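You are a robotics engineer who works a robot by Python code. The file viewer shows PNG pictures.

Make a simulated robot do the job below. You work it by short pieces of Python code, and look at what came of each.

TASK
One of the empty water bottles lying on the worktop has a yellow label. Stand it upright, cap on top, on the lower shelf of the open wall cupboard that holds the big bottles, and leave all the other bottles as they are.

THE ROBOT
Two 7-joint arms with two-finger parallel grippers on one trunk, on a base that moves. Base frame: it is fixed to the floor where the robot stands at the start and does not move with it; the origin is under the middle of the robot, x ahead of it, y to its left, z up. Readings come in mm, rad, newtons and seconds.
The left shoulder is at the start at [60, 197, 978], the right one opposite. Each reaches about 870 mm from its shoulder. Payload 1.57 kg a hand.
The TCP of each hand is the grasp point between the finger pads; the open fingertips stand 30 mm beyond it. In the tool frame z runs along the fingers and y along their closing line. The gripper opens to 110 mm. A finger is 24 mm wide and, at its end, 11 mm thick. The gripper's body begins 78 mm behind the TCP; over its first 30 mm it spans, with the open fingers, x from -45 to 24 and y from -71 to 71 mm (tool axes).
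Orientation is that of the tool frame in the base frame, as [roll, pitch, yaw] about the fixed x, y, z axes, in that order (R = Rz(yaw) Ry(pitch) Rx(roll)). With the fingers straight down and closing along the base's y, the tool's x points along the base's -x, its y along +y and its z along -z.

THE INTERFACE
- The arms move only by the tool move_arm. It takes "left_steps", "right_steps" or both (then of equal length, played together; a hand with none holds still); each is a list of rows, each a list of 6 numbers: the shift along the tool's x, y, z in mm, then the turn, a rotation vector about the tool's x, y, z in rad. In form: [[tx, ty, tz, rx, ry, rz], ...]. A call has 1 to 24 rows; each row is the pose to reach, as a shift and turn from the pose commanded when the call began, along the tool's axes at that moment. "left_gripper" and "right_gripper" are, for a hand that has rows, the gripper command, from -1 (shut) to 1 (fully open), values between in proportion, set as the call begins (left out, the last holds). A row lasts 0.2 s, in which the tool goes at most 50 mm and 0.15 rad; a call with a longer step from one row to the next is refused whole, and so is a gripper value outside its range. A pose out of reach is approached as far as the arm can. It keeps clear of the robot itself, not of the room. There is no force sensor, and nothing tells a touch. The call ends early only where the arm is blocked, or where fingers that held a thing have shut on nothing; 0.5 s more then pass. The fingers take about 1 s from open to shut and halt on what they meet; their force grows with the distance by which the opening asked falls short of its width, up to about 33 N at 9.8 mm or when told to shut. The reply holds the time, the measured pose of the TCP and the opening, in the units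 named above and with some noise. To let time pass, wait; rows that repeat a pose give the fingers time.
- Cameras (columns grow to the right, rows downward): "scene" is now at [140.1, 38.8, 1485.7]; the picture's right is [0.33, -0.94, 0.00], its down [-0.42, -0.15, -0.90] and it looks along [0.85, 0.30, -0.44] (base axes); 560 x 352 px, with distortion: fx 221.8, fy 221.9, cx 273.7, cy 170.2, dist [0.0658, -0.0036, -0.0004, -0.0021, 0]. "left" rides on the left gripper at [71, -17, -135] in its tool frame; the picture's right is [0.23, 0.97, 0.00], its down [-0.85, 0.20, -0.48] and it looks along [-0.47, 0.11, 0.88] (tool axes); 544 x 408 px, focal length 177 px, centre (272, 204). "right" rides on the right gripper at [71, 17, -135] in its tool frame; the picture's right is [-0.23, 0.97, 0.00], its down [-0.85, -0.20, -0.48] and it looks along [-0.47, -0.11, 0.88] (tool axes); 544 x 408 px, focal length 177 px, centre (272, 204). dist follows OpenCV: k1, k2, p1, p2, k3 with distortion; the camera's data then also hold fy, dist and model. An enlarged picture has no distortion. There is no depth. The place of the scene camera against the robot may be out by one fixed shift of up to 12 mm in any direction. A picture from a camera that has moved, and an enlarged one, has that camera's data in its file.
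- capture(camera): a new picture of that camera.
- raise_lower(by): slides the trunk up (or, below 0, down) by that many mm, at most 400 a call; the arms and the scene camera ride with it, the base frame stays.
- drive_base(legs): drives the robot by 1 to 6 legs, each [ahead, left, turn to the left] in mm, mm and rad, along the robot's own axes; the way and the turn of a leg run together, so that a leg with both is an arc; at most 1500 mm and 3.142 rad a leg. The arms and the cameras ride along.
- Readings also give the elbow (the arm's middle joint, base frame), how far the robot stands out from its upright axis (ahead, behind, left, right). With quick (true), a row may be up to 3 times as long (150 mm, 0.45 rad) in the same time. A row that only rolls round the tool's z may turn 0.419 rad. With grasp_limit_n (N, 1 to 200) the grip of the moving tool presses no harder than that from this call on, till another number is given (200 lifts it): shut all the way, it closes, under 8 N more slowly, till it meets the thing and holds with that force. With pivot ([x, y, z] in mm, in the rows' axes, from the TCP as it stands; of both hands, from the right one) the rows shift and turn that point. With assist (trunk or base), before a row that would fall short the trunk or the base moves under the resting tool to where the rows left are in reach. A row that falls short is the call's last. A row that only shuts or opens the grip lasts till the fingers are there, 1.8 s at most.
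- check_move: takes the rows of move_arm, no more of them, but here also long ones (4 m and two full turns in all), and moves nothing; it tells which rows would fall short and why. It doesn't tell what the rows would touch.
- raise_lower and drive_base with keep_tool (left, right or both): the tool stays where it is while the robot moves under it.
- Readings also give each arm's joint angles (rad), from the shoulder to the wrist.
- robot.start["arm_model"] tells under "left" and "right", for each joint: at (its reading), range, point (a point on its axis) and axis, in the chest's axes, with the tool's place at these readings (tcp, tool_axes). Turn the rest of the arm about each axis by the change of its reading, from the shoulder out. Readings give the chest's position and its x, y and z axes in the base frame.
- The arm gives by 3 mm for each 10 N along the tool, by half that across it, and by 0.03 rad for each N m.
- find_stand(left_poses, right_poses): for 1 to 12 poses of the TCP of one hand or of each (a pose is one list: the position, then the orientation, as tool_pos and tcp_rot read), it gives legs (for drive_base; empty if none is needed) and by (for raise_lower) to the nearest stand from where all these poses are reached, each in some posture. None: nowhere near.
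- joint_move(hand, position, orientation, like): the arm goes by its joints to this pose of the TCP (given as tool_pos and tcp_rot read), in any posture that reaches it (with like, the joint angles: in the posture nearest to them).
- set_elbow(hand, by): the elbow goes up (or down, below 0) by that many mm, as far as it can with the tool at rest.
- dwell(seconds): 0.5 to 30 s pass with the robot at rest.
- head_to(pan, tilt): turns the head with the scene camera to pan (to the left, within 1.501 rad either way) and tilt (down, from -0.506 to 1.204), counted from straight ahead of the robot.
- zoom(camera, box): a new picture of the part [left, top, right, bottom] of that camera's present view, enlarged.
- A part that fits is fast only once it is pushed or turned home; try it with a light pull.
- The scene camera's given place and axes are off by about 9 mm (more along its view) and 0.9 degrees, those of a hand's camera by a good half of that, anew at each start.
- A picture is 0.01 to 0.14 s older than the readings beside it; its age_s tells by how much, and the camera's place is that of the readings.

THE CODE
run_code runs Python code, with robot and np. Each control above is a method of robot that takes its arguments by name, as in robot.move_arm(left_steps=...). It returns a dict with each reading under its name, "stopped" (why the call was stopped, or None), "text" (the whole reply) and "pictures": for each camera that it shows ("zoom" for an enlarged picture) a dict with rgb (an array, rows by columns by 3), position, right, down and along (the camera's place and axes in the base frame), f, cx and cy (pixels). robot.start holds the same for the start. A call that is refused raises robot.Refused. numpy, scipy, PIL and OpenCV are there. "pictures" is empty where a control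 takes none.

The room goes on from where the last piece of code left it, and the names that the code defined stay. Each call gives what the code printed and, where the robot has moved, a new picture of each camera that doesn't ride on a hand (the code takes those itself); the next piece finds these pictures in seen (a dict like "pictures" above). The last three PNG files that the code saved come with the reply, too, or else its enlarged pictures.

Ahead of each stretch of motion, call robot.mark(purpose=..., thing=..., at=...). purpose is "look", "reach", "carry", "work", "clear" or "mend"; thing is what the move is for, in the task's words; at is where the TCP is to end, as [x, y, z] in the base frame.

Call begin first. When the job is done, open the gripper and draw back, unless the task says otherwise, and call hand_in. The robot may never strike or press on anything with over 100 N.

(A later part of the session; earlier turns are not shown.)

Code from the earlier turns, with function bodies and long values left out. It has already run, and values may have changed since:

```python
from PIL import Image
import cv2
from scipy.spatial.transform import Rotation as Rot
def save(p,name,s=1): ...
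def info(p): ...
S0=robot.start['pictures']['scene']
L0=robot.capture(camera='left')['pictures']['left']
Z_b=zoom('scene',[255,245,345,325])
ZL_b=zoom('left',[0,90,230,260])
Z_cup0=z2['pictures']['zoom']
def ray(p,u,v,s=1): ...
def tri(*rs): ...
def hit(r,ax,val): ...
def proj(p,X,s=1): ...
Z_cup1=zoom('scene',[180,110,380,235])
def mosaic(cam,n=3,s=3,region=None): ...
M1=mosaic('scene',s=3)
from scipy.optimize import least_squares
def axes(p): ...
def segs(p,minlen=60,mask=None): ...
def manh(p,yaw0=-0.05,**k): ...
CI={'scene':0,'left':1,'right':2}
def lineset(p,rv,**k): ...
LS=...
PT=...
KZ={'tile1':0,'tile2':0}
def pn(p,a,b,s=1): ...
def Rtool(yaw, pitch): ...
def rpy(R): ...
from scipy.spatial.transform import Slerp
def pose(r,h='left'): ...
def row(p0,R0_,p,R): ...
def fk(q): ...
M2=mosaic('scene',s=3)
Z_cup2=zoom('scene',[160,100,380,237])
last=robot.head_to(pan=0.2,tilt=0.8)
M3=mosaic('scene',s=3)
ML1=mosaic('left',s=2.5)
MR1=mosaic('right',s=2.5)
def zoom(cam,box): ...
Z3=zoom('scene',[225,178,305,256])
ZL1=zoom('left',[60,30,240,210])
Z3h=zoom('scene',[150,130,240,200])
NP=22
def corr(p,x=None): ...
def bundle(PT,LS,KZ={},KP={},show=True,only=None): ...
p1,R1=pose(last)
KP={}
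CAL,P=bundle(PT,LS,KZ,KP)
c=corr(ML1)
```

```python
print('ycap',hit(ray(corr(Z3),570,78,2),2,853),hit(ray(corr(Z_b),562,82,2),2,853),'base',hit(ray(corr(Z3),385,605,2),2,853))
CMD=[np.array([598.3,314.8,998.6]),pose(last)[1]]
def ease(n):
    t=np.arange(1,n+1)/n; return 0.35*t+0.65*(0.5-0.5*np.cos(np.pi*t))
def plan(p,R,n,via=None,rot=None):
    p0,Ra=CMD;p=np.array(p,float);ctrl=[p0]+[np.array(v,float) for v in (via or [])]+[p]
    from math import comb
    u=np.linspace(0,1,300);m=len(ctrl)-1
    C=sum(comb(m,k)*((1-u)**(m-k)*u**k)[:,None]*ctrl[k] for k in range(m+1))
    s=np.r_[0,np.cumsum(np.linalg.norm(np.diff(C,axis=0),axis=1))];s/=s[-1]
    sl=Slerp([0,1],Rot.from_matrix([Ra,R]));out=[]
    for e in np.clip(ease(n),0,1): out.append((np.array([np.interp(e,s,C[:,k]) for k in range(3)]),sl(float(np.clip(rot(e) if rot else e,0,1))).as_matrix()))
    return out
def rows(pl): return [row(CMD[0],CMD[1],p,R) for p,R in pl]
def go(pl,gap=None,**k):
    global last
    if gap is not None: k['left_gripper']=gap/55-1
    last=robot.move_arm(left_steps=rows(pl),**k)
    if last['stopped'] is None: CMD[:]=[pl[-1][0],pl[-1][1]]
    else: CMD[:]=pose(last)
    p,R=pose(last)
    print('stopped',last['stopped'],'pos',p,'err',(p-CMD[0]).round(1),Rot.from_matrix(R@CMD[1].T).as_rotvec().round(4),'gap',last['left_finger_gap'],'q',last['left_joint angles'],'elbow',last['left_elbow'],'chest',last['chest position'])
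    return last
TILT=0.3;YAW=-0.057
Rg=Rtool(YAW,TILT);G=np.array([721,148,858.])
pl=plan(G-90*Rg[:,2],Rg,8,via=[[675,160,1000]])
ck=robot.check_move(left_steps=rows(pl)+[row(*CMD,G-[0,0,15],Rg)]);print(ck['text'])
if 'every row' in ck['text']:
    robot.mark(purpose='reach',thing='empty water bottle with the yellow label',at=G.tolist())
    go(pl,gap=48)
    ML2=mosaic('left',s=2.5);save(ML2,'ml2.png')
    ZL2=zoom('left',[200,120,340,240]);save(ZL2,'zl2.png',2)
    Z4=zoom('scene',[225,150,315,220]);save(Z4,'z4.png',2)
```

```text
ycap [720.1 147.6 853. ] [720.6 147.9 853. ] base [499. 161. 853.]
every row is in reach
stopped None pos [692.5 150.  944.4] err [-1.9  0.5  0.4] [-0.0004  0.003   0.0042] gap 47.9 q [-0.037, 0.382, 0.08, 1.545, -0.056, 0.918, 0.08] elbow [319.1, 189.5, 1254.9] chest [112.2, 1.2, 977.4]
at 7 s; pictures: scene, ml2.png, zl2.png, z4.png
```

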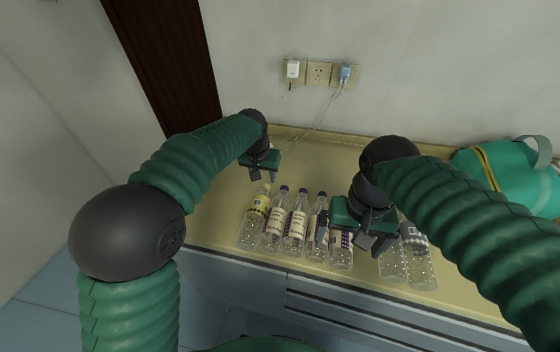

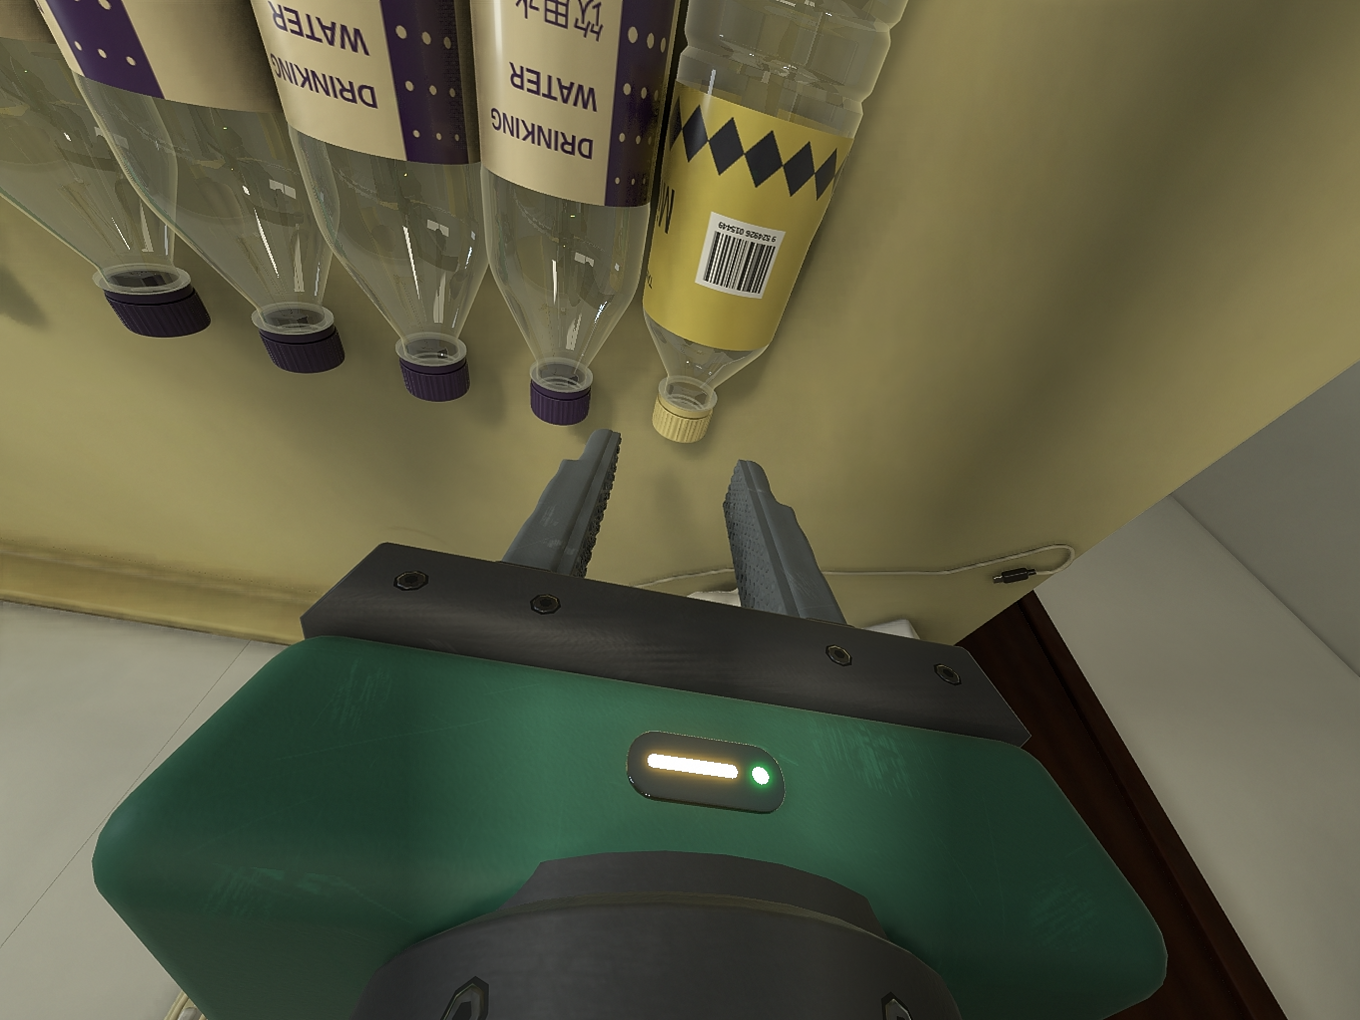

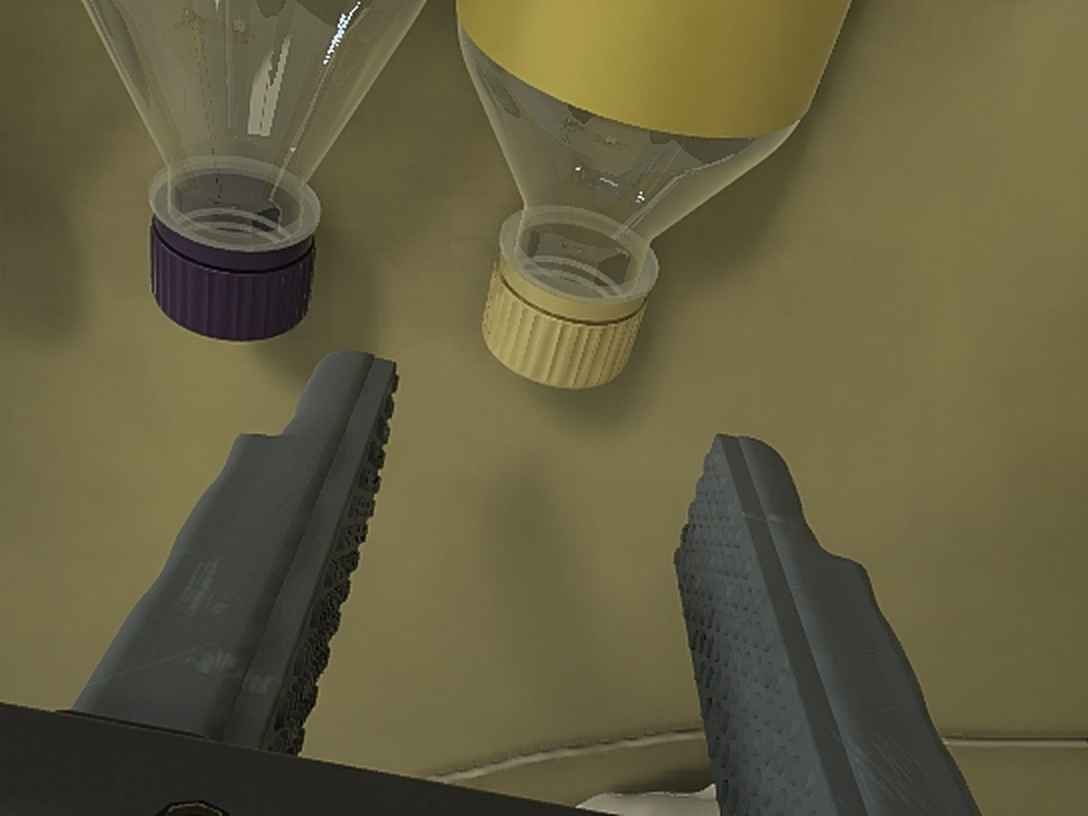

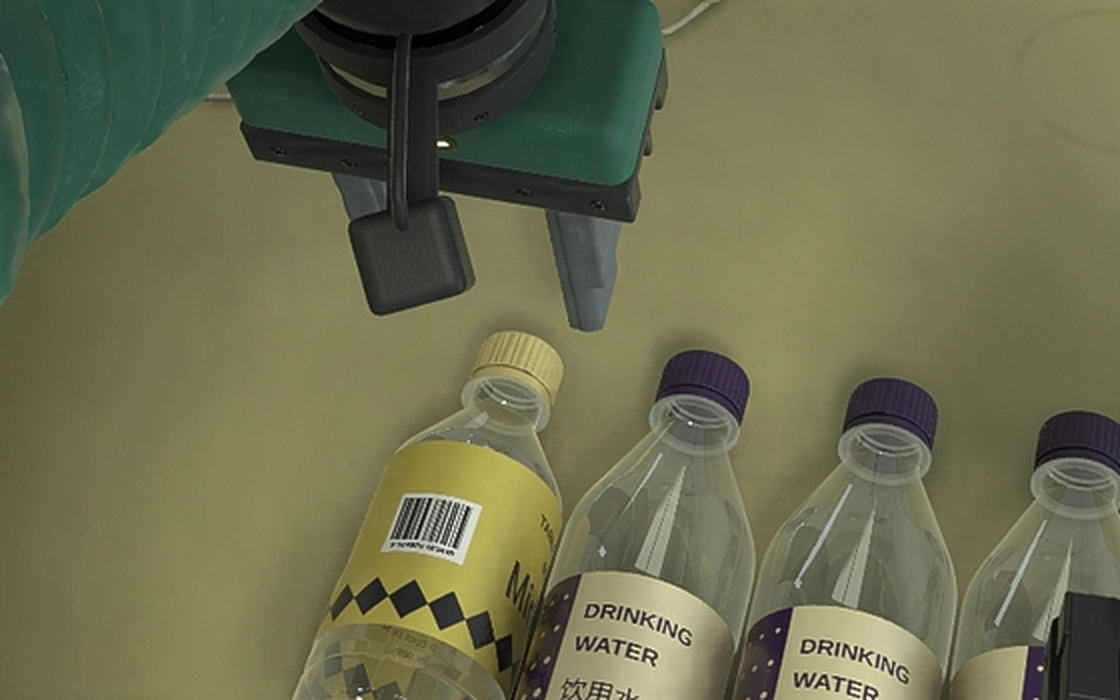

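```python
p_s,R_s=pose(robot.start)
# nominal mount from the stated data
rs=[];ts=[]
for k in range(8):
    rr=robot.capture(camera='left')
    if k==0: print(rr.keys())
    ts.append(rr['pictures']['left']['position'])
print(np.array(ts))
print(info(ML2),info(ZL2),pose(last)[0])
Am=R_s.T@axes(L0);print(Am.round(3),R_s.T@(L0['position']-p_s),pose(last)[1].T@(ZL2['position']-pose(last)[0]),R1.T@(ML1['position']-p1))
```

```text
dict_keys(['stopped', 'text', 'taken', 'pictures'])
[[ 584.8  138.9 1053.6]
 [ 584.8  138.9 1053.6]
 [ 584.8  138.9 1053.6]
 [ 584.8  138.9 1053.6]
 [ 584.8  138.9 1053.6]
 [ 584.8  138.9 1053.6]
 [ 584.8  138.9 1053.6]
 [ 584.8  138.9 1053.6]]
{'position': [584.8, 138.9, 1053.6], 'right': [-0.1643, 0.9841, -0.0677], 'down': [0.6873, 0.1634, 0.7078], 'along': [0.7076, 0.0697, -0.7032], 'f': 443.25, 'cx': 680.0, 'cy': 510.0, 'cam': 'left'} {'position': [584.8, 138.9, 1053.6], 'right': [-0.1643, 0.9841, -0.0677], 'down': [0.6873, 0.1634, 0.7078], 'along': [0.7076, 0.0697, -0.7032], 'f': 602.7, 'cx': 278.8, 'cy': 285.6, 'age_s': 0.031, 'cam': 'left'} [692.5 150.  944.4]
[[ 0.228 -0.856 -0.464]
 [ 0.974  0.201  0.108]
 [ 0.001 -0.477  0.879]] [  72.38908246  -18.36301195 -134.81090658] [  70.32670869  -16.82670431 -135.71350731] [  71.88943814  -17.92243596 -134.68940186]
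at 7 s; pictures: none, as the robot has not moved
```

```python
Am=pose(last)[1].T@axes(ML2)*0.5+0.5*Am;u_,_,vt_=np.linalg.svd(Am);Am=u_@vt_
tm=np.array([71.3,-17.3,-135])
def toolof(p):
    R=axes(p)@Am.T;return p['position']-R@tm,R
KP={}
pa,Ra=toolof(ML1);pb,Rb=toolof(ML2);print(pa,pb)
for n,t,uv in[('fa1',[12,-55,30],(544,416)),('fa2',[12,55,30],(809,476)),('fa3',[-12,55,30],(791,519))]:
    PT[n]=[(ML1,*uv,1)];KP[n]=(pa+Ra@t,1.0)
PT['fa2'].append((Z3h,401,555,2));PT['fa3'].append((Z3h,438,497,2))
for n,t,uv in[('fb1',[12,-24,30],(397,362)),('fb2',[12,24,30],(718,434)),('fb3',[-12,24,30],(675,560))]:
    PT[n]=[(ZL2,*uv,2)];KP[n]=(pb+Rb@t,1.0)
for n,a,b in[('sb1',(411,580),(598,204)),('sb2',(545,603),(525,191)),('sb3',(838,655),(348,163)),('sb4',(947,674),(278,151))]:
    PT[n]=[(ML2,*a,1),(Z4,*b,2)]
for n,uv in dict(bc1=(761,298),bc2=(695,284),bc3=(711,211),bc4=(785,231),dia1=(727,146),dia2=(764,159),lab2a=(605,205),lab3a=(407,161),cap2=(560,399),cap3=(435,375),cap4=(302,347),cap5=(157,309)).items(): PT[n].append((ML2,*uv,1))
PT['yring']=[(ZL2,579,255,2),(Z4,507,403,2),(Z3,558,112,2),(Z_b,549,114,2)]
PT['ycap']=[(ZL2,565,316,2),(Z4,519,368,2),(Z3,570,78,2),(Z_b,562,82,2)]
PT['ring2']=[(ZL2,235,204,2),(Z4,695,421,2),(ZL1,458,723,2)]
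PT.pop('cupBackL',None)
CAL,P=bundle(PT,LS,KZ,KP)
for n in('sb1','sb2','sb3','sb4','fb1','fb2','fb3','ycap','yring'): print(n,(Rb.T@(P[n]-pb)).round(1))
for n in('bc1','bc2','bc3','bc4','cap2','cap3','lab2a'): print(n,tri(*[ray(corr(o[0]),*o[1:]) for o in PT[n] if o[0]['cam']=='left']))
```

```text
[597.59242413 313.95260731 999.07719332] [693.37076538 150.36035163 945.48418596]
scene [-0.43  0.17  0.98] [-2.7 -2.7 -9.5] [3.6 1.7 1.2]
left [-0.38  0.11 -0.03] [ 2.3  0.7 -7.8] [0.7 0.7 1.2]
right [ 0.4  -0.08  0.48] [-2.2 -1.2  6.7] [2.9 1.4 3.6]
yaw -3.306960441400678 shift [-0.8  4.1  0. ]
cap4 [715.1 -45.4 855.3] +- [1.7 1.5 2.1] [0.6, 3.5, 2.0]
cap5 [ 709.  -111.5  854.2] +- [1.6 1.6 1.9] [0.5, 2.7, 2.6]
handle [504.4 493.  758.2] +- [1.2 2.  3.3] [1.9, 1.2, 1.1, 1.5]
tile1 [3.073e+02 3.650e+02 1.000e-01] +- [2.8 2.7 2. ] [0.8, 5.4, 4.5, 1.0]
tile2 [ 3.411e+02  9.671e+02 -5.000e-01] +- [3.5 3.9 2.1] [3.5, 6.7, 2.6, 6.9]
lab2a [620.7 108.8 878. ] +- [1.1 0.8 1.8] [0.9, 2.2, 0.7, 5.5, 3.3]
lab2b [536.4 112.9 876.9] +- [0.9 0.9 1.6] [0.1, 2.6, 0.2, 2.6]
lab3a [620.2  42.1 878.2] +- [1.1 0.9 1.7] [0.9, 3.0, 0.2, 6.6, 3.8]
lab3b [535.4  46.5 877.6] +- [1.  1.  1.6] [0.7, 2.3, 0.9, 1.4]
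cupBL [ 765.9  429.9 1534.5] +- [9.5 6.3 1.7] [2.0, 0.4, 1.2]
cupIBL [ 774.6  435.6 1551.2] +- [8.9 5.8 1.7] [0.4, 0.9, 0.5]
cupIBR [ 7.485e+02 -1.000e+00  1.551e+03] +- [11.4  1.2  1.7] [0.0, 0.6, 0.4]
cupBR [ 7.4790e+02 -1.0000e+00  1.5339e+03] +- [11.   1.2  1.5] [0.5, 0.3, 0.4]
hole1 [ 819.3  430.7 1898. ] +- [13.6  8.7  7.5] [0.1, 0.1]
hole2 [ 823.1  432.8 1817. ] +- [14.6  9.3  6.2] [0.2, 0.2]
hole3 [ 819.3  430.6 1783.3] +- [14.8  9.4  5.5] [0.2, 0.2]
shelfBackL [1080.1  413.4 1849.5] +- [36.  15.6 11.9] [0.4, 0.3]
shelfFrontL [ 799.9  427.8 1856.9] +- [13.2  8.6  6.7] [0.4, 0.4]
bigcapL [ 870.9  161.5 1839.6] +- [23.5  4.6  9.9] [0.3, 0.3]
bigcapR [ 836.6   51.1 1833.9] +- [21.3  1.3  9.3] [0.3, 0.2]
topL [ 771.3  433.3 2213.7] +- [ 9.7  6.6 10.8] [0.7, 0.6]
switch [1106.1 1031.  1300. ] +- [21.2 22.4  6.5] [1.7, 0.9, 2.2]
cap2 [718.6  84.9 856.1] +- [1.6 0.9 2. ] [0.4, 0.6, 1.0, 2.1]
cap3 [717.4  19.9 856.5] +- [1.6 1.1 1.9] [0.7, 0.9, 1.0, 2.3]
bc1 [640.  170.2 879.3] +- [1.1 0.7 1.8] [1.1, 0.9, 1.5, 2.4]
bc2 [639.  144.3 881.5] +- [1.2 0.7 2. ] [1.5, 1.6, 2.2, 2.4]
bc3 [615.  145.4 882.4] +- [1.  0.7 1.6] [1.2, 1.0, 1.5, 2.3, 2.1]
bc4 [617.  171.8 879.6] +- [1.  0.7 1.6] [1.1, 0.8, 0.6, 7.2, 2.3]
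dia1 [596.7 157.  884.1] +- [1.6 1.1 2.6] [2.3, 1.7, 8.3, 76.9]
dia2 [598.  169.1 881.1] +- [1.5 1.1 2.3] [2.1, 2.2, 5.3, 73.2]
usb [1047.2  113.3 1110.8] +- [30.9  3.3 14.1] [0.0, 0.0]
sockTL [1068.9  149.6 1151.5] +- [16.   2.5  6.9] [1.2, 1.8, 0.5]
screw1 [ 573.8  267.5 1086.4] +- [1.1 0.8 1.4] [0.6, 0.3]
screw2 [ 573.9  288.1 1086.2] +- [1.3 0.7 1.6] [0.5, 0.3]
led [ 574.1  320.5 1109.1] +- [2.8 1.5 2.2] [0.3, 0.1]
fa1 [585.9 258.  969.4] +- [0.7 0.9 1. ] [1.3]
fa2 [586.3 369.4 969.4] +- [0.8 0.7 1. ] [1.6, 0.1]
fa3 [608.8 369.4 968.9] +- [0.8 0.8 0.9] [1.9, 0.3]
fb1 [689.6 125.3 913.5] +- [0.8 0.8 0.9] [1.4]
fb2 [692.3 174.7 913.6] +- [0.8 0.7 0.9] [0.9]
fb3 [714.5 173.3 920. ] +- [0.9 0.7 0.9] [0.9]
sb1 [ 643.3  106.1 1021.5] +- [1.6 0.9 1.3] [0.1, 0.2]
sb2 [ 645.1  126.8 1021.1] +- [2.2 0.8 1.6] [0.1, 0.2]
sb3 [ 645.6  176.8 1022.4] +- [2.4 1.4 1.6] [0.0, 0.1]
sb4 [ 646.6  197.2 1022.4] +- [1.8 1.5 1.4] [0.1, 0.2]
yring [705.2 151.8 848.6] +- [3.5 1.  5. ] [0.1, 0.3, 0.5, 0.5]
ycap [716.8 150.2 854.3] +- [5.5 1.5 7.3] [5.5, 0.8, 1.2, 1.2]
ring2 [704.3  85.6 854.9] +- [1.7 1.  2.3] [1.5, 0.7, 1.4]
sb1 [ 23.2 -46.9 -86.6]
sb2 [ 22.7 -26.2 -86. ]
sb3 [ 24.4  23.8 -88. ]
sb4 [ 24.4  44.2 -88. ]
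fb1 [ 11.7 -25.2  29.9]
fb2 [11.6 24.3 29.8]
fb3 [-11.5  24.1  30.2]
ycap [ 4.4  1.1 94. ]
yring [17.2  2.1 96. ]
bc1 (array([639.7, 170.4, 880. ]), [0.3, 0.3])
bc2 (array([638.7, 144.5, 882.8]), [0.1, 0.1])
bc3 (array([615. , 145.4, 883. ]), [0.1, 0.1])
bc4 (array([616.8, 172. , 880.3]), [0.1, 0.1])
cap2 (array([718.2,  85.3, 856.6]), [0.4, 0.4])
cap3 (array([716. ,  21.3, 858. ]), [0.1, 0.1])
lab2a (array([620.5, 108.5, 878.2]), [0.7, 0.8, 0.6])
at 7 s; pictures: none, as the robot has not moved
```

```python
PT['dia1'][-1]=(ML2,764,159,1);PT['dia2'][-1]=(ML2,799,168,1)
CAL,P=bundle(PT,LS,KZ,KP,only=['dia1','dia2','ycap','yring','cap2','ring2','bc1','cupIBL'])
sil=[(ML2,676,82,1,0),(ML2,643,300,1,0),(ML2,854,140,1,0),(ML2,774,336,1,0),(ZL1,526,440,2,0),(ZL1,538,650,2,0),(ZL1,747,485,2,0),(ZL1,733,640,2,0),(Z3,386,322,2,0),(Z3,453,162,2,0),(Z3,561,372,2,0),(Z3,607,215,2,0),
(ZL1,514,100,2,1),(ZL1,770,185,2,1),(Z3,292,575,2,1),(Z3,484,615,2,1),(MR1,1190,335,1,1),(ZL_b,718,270,2,1),(ZL_b,932,300,2,1)]
rs=[(ray(corr(p),u,v,s),k) for p,u,v,s,k in sil]
def f(x):
    a=np.array([717,x[0],x[1]]);d=np.array([1,x[2],x[3]]);o=[]
    for (c,e),k in rs:
        n=np.cross(d,e);n/=np.linalg.norm(n);o.append(abs((c-a)@n)-x[4+k])
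    for p,u,v,s in PT['yring']:
        c,e=ray(corr(p),u,v,s);n=np.cross(d,e);o.append((c-a)@n/np.linalg.norm(n))
    return o
sol=least_squares(f,[150,854,-.057,0,30,30]);print(sol.x.round(4),np.round(sol.fun,1))
BA=np.array([717,*sol.x[:2]]);BD=np.array([1,*sol.x[2:4]]);BD/=np.linalg.norm(BD)
def draw(p,circles,name,s=2,A=None,D=None):
    A=BA if A is None else A;D=BD if D is None else D
    im=cv2.resize(p['rgb'],None,fx=s,fy=s,interpolation=cv2.INTER_CUBIC);c=corr(p)
    e1=np.cross(D,[0,1,0]);e1/=np.linalg.norm(e1);e2=np.cross(D,e1)
    for h,r_ in circles:
        pts=np.array([proj(c,A+D*h+r_*(np.cos(t)*e1+np.sin(t)*e2),s) for t in np.linspace(0,2*np.pi,50)])
        cv2.polylines(im,[np.round(pts*8).astype(np.int32)],True,(255,0,0),1,cv2.LINE_AA,3)
    Image.fromarray(im).save(name)
cs=[(8,15),(-13,16),(-218,22),(-208,30)]
draw(ZL2,cs[:2],'a.png');draw(Z3,cs,'b.png');draw(ZL1,cs,'c.png')
```

```text
scene [-0.41  0.17  0.98] [-2.2 -2.5 -9.3] [3.5 1.7 1.2]
left [-0.45  0.16 -0.05] [ 2.   0.5 -8.4] [0.7 0.7 1.1]
right [ 0.38 -0.04  0.45] [-1.9 -1.1  6.9] [2.7 1.4 3.5]
yaw -3.273932595765115 shift [-0.6  4.9  0. ]
cupIBL [ 775.6  436.2 1551.2] +- [8.9 5.8 1.7] [0.4, 1.0, 0.5]
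cap2 [718.4  85.1 856.8] +- [1.7 0.9 2. ] [0.4, 0.6, 1.3, 2.7]
bc1 [639.7 170.2 879.9] +- [1.1 0.7 1.7] [0.7, 0.8, 0.6, 1.2]
dia1 [598.1 158.2 884.9] +- [0.9 0.7 1.6] [0.2, 0.9, 1.0, 0.9]
dia2 [598.7 170.1 882.3] +- [0.9 0.7 1.6] [0.8, 0.5, 0.7, 0.6]
yring [703.9 151.7 850.8] +- [3.5 1.  4.9] [0.1, 0.4, 0.5, 0.6]
ycap [715.3 150.  856.6] +- [5.6 1.5 7.4] [5.4, 0.9, 1.3, 1.1]
ring2 [704.1  85.6 855.5] +- [1.7 1.  2.2] [1.2, 0.4, 1.8]
[ 1.505672e+02  8.530100e+02 -6.020000e-02 -8.000000e-04  3.128160e+01
  3.122590e+01] [ 0.5 -0.6  0.6 -0.1  1.   0.   0.4  0.   0.3 -1.1  0.1 -1.1  0.5 -0.
 -1.1  0.1  0.5 -0.7  0.7  0.1 -0.5 -0.3  0.3]
at 7 s; pictures: a.png, b.png, c.png
```

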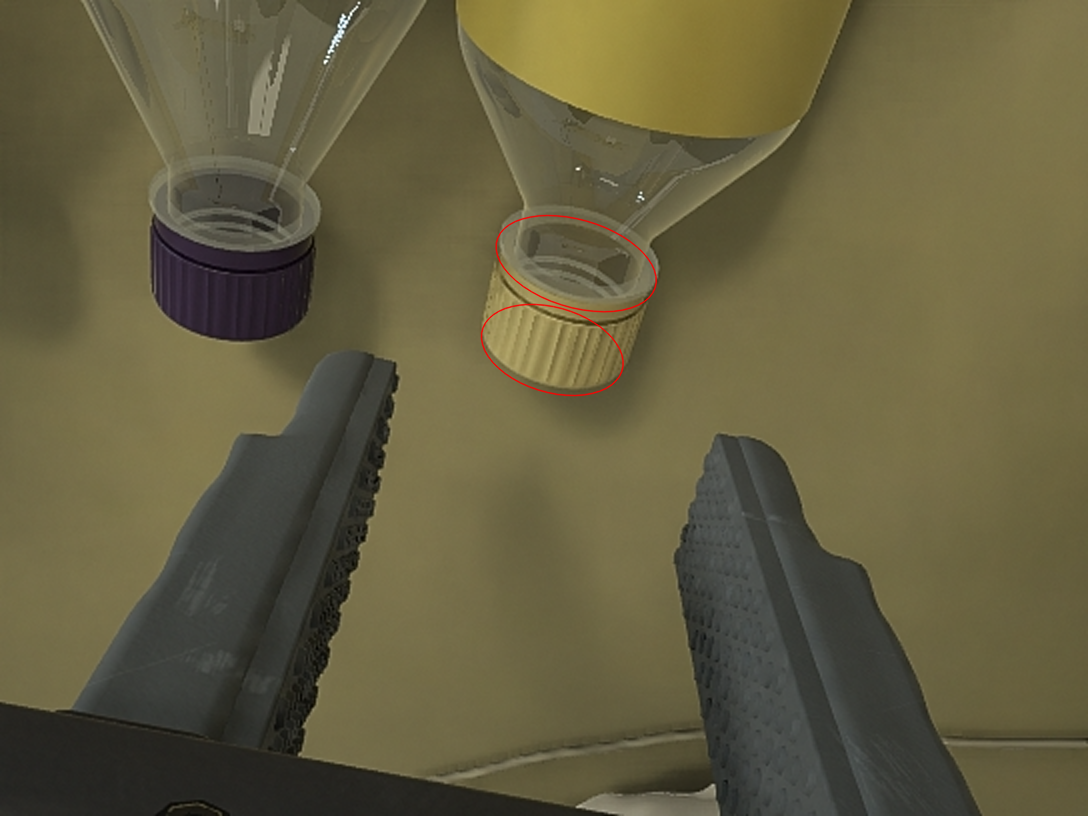

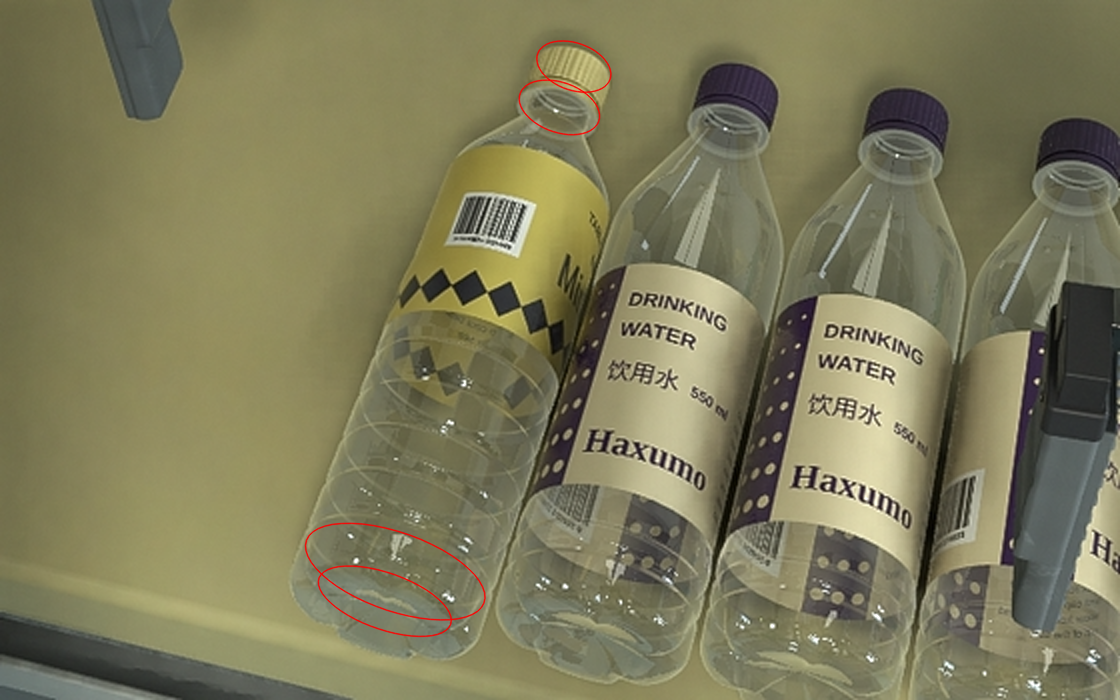

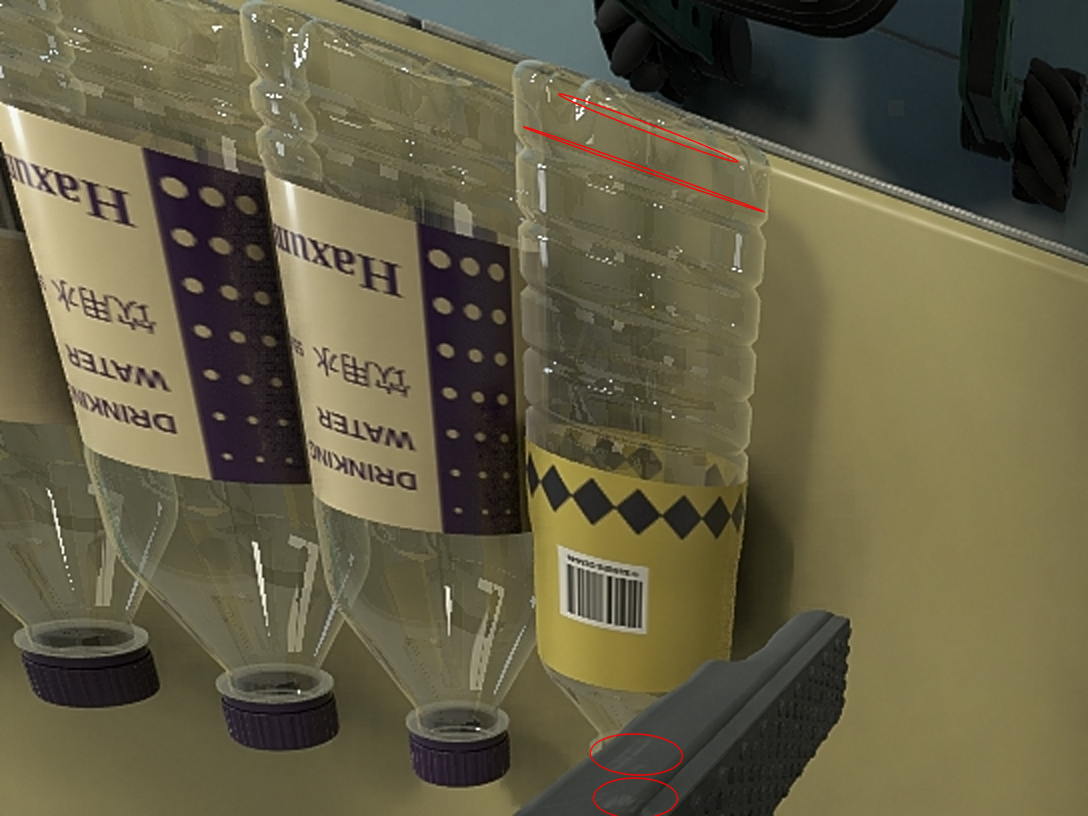

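```python
YAW=-0.06;Rg=Rtool(YAW,TILT)
G=np.array([715.5,150.6,853.])-9*Rg[:,2]
robot.mark(purpose='reach',thing='empty water bottle with the yellow label',at=G.round(1).tolist())
go(plan(G,Rg,5))
ZL3=zoom('left',[190,110,360,250]);save(ZL3,'zl3.png',2)
Z5=zoom('scene',[225,160,315,256]);save(Z5,'z5.png',2)
```

```text
stopped None pos [712.4 150.  863.3] err [-0.4 -0.8  1.7] [-0.0004  0.003   0.0072] gap 47.9 q [-0.042, 0.532, 0.068, 1.588, -0.07, 0.724, 0.087] elbow [358.1, 187.3, 1228.2] chest [112.4, 1.2, 977.4]
at 9 s; pictures: scene, zl3.png, z5.png
```

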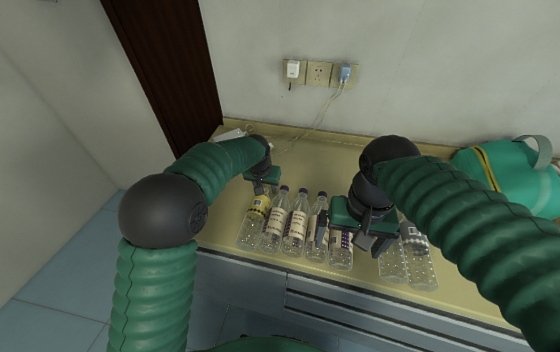

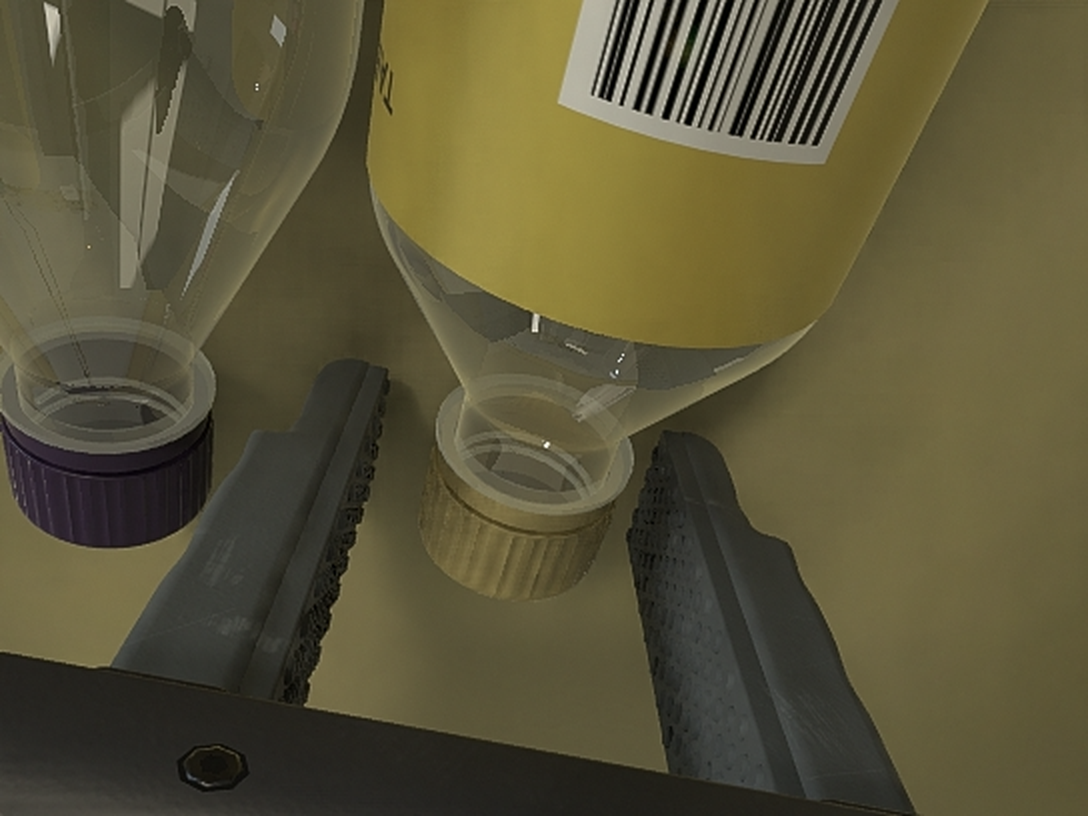

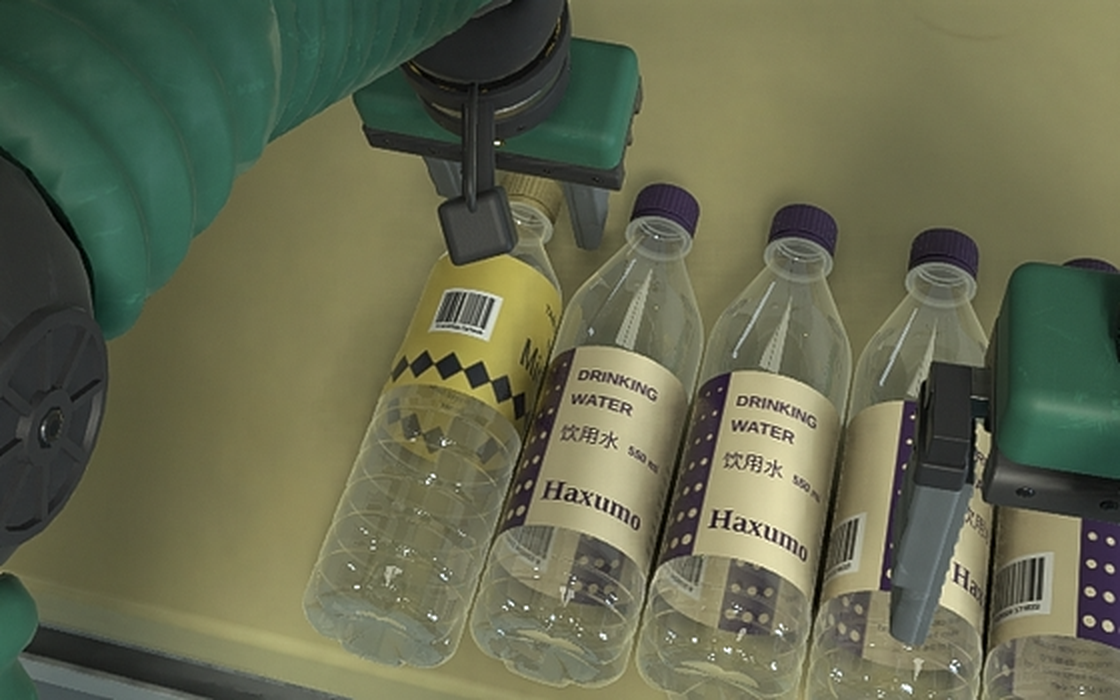

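```python
pc,Rc=toolof(ZL3);print(pc,Rot.from_matrix(Rc@Rg.T).as_rotvec())
X=hit(ray(corr(ZL3),535,445,2),2,853);print(X,Rc.T@(X-pc))
print(tri(ray(corr(ZL3),535,445,2),ray(corr(ZL2),579,255,2)))
print('bc1',tri(ray(corr(ZL3),825,163,2),ray(corr(ML2),761,298)),P['bc1'])
print('bc2',tri(ray(corr(ZL3),558,102,2),ray(corr(ML2),695,284)),P['bc2'])
draw(ZL3,[(6,15),(-15,16)],'a.png')
```

```text
[712.80033755 150.66684055 862.72463337] [-0.00020342  0.00343612  0.00733436]
[701.9 151.2 853. ] [13.27887882 -0.03752374  6.11065307]
(array([704.6, 151.6, 849.7]), [0.2, 0.2])
bc1 (array([641.3, 171.4, 874.7]), [0.3, 0.3]) [639.68952257 170.21640332 879.90170618]
bc2 (array([647. , 144.7, 858.3]), [0.2, 0.2]) [638.70561317 144.26291372 882.1108987 ]
at 9 s; pictures: a.png
```

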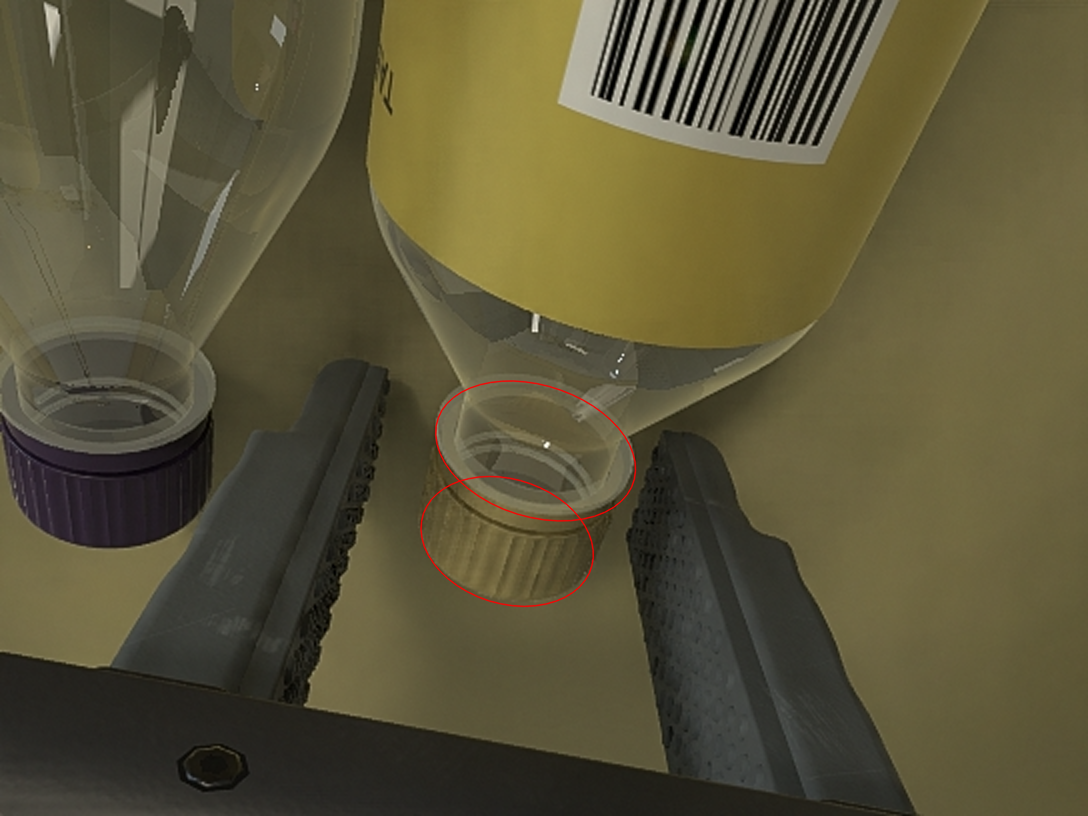

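```python
go([(CMD[0],CMD[1])],gap=0)
ZL4=zoom('left',[190,110,360,250]);save(ZL4,'zl4.png',2)
Z6=zoom('scene',[225,160,315,256]);save(Z6,'z6.png',2)
```

```text
stopped None pos [711.2 149.8 864.1] err [-1.6 -1.   2.5] [0.0019 0.0059 0.0019] gap 29.3 q [-0.038, 0.534, 0.072, 1.583, -0.07, 0.733, 0.08] elbow [358.1, 187.3, 1228.2] chest [112.6, 0.2, 977.4]
at 10 s; pictures: scene, zl4.png, z6.png
```

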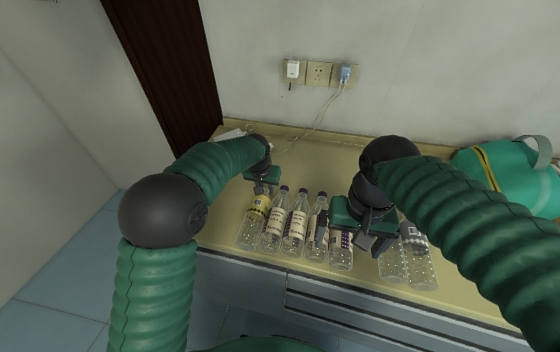

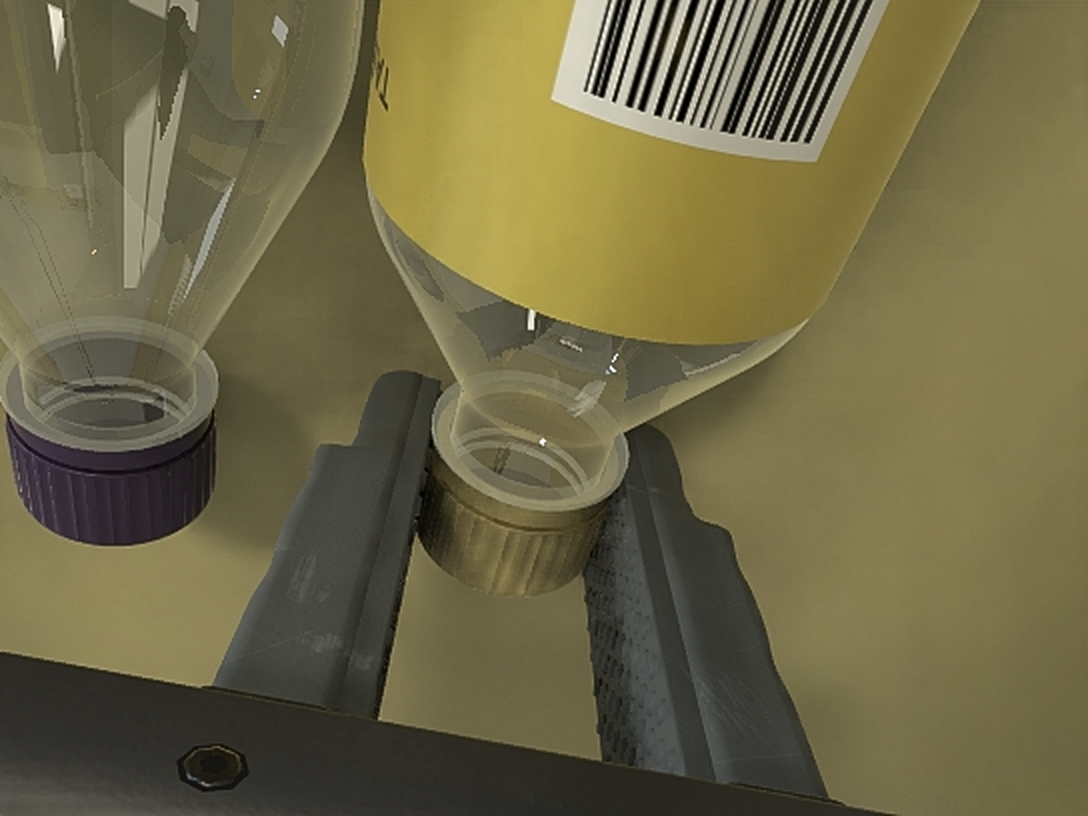

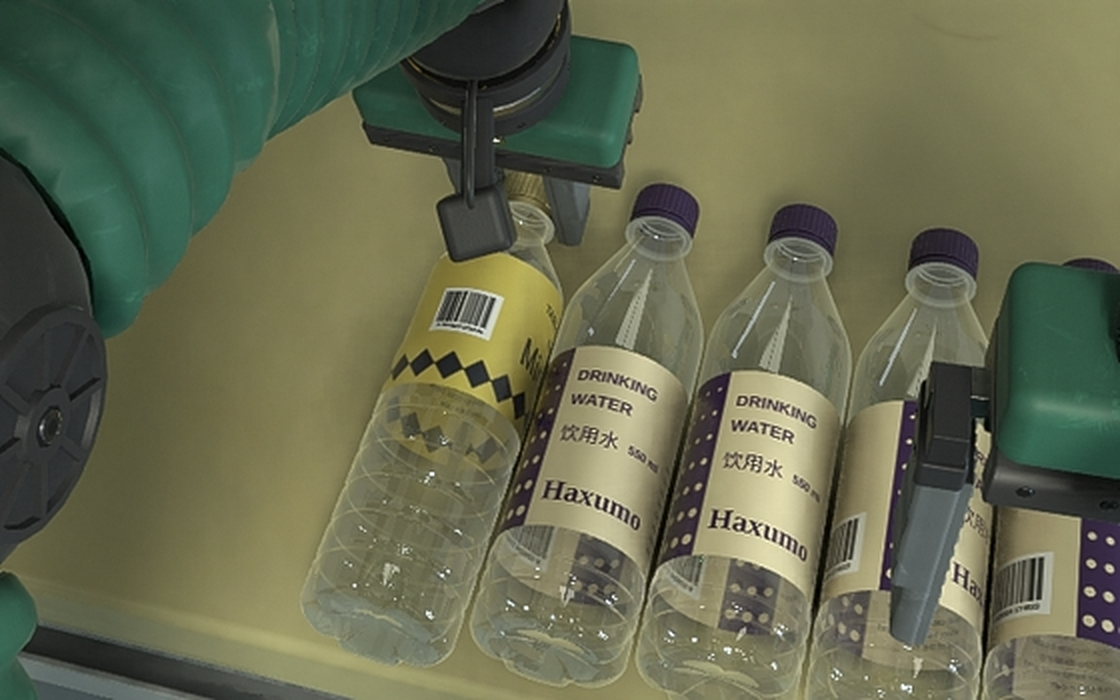

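```python
TB_top=Rg.T@(BA+BD*6-G);TB_base=Rg.T@(BA-BD*224-G);print(TB_top,TB_base)
PY=0.16;Rp=Rtool(PY,np.pi/2+TILT)
def rotf(e):
    t=np.clip((e-0.06)/0.94,0,1); return (np.sqrt(t*t+0.01)-0.1)/(np.sqrt(1.01)-0.1)
pl=plan([675,279,1392],Rp,20,via=[[713,165,980],[700,260,1200]])
prev=CMD
for p,R in pl:
    print(p.round(),(p+R@TB_base).round(),np.linalg.norm(p-prev[0]).round(),Rot.from_matrix(R@prev[1].T).magnitude().__round__(3));prev=(p,R)
ck=robot.check_move(left_steps=rows(pl));print(ck['text'])
if 'every row' in ck['text']:
    robot.mark(purpose='carry',thing='empty water bottle with the yellow label',at=[856,309,1773])
    go(pl)
    ZL5=zoom('left',[190,110,360,250]);save(ZL5,'zl5.png',2)
    M4=mosaic('scene',s=3);save(M4,'m4.png')
```

```text
[-7.1659117   0.0562738  11.21104824] [ 2.12508666e+02  9.15837976e-02 -5.69290929e+01]
[713. 152. 873.] [494. 165. 857.] 12.0 0.034
[713. 155. 889.] [494. 167. 863.] 16.0 0.047
[712. 159. 909.] [496. 169. 871.] 20.0 0.059
[712. 165. 933.] [498. 173. 879.] 24.0 0.07
[711. 172. 959.] [502. 179. 889.] 28.0 0.08
[710. 180. 989.] [508. 186. 901.] 31.0 0.089
[ 708.  190. 1021.] [516. 193. 914.] 33.0 0.097
[ 706.  200. 1055.] [526. 202. 929.] 35.0 0.102
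[ 704.  210. 1090.] [538. 211. 946.] 37.0 0.106
[ 701.  221. 1126.] [552. 221. 965.] 37.0 0.108
[ 699.  231. 1162.] [567. 230. 985.] 37.0 0.108
[ 696.  241. 1197.] [ 584.  240. 1008.] 37.0 0.106
[ 693.  250. 1231.] [ 600.  248. 1032.] 35.0 0.102
[ 690.  257. 1264.] [ 617.  256. 1056.] 33.0 0.097
[ 687.  264. 1294.] [ 632.  263. 1081.] 31.0 0.089
[ 684.  269. 1321.] [ 646.  268. 1104.] 28.0 0.08
[ 681.  273. 1345.] [ 659.  273. 1126.] 24.0 0.07
[ 678.  276. 1365.] [ 669.  276. 1145.] 20.0 0.059
[ 676.  278. 1380.] [ 677.  279. 1160.] 16.0 0.047
[ 675.  279. 1392.] [ 683.  280. 1172.] 12.0 0.034
every row is in reach
stopped None pos [ 674.6  279.8 1393. ] err [-0.4  0.8  1. ] [0.0029 0.0037 0.0015] gap 29.2 q [0.398, -0.227, 0.187, 1.796, -0.14, -0.304, 0.187] elbow [138.8, 177.6, 1289.2] chest [110.9, 0.3, 977.1]
at 14 s; pictures: scene, zl5.png, m4.png
```

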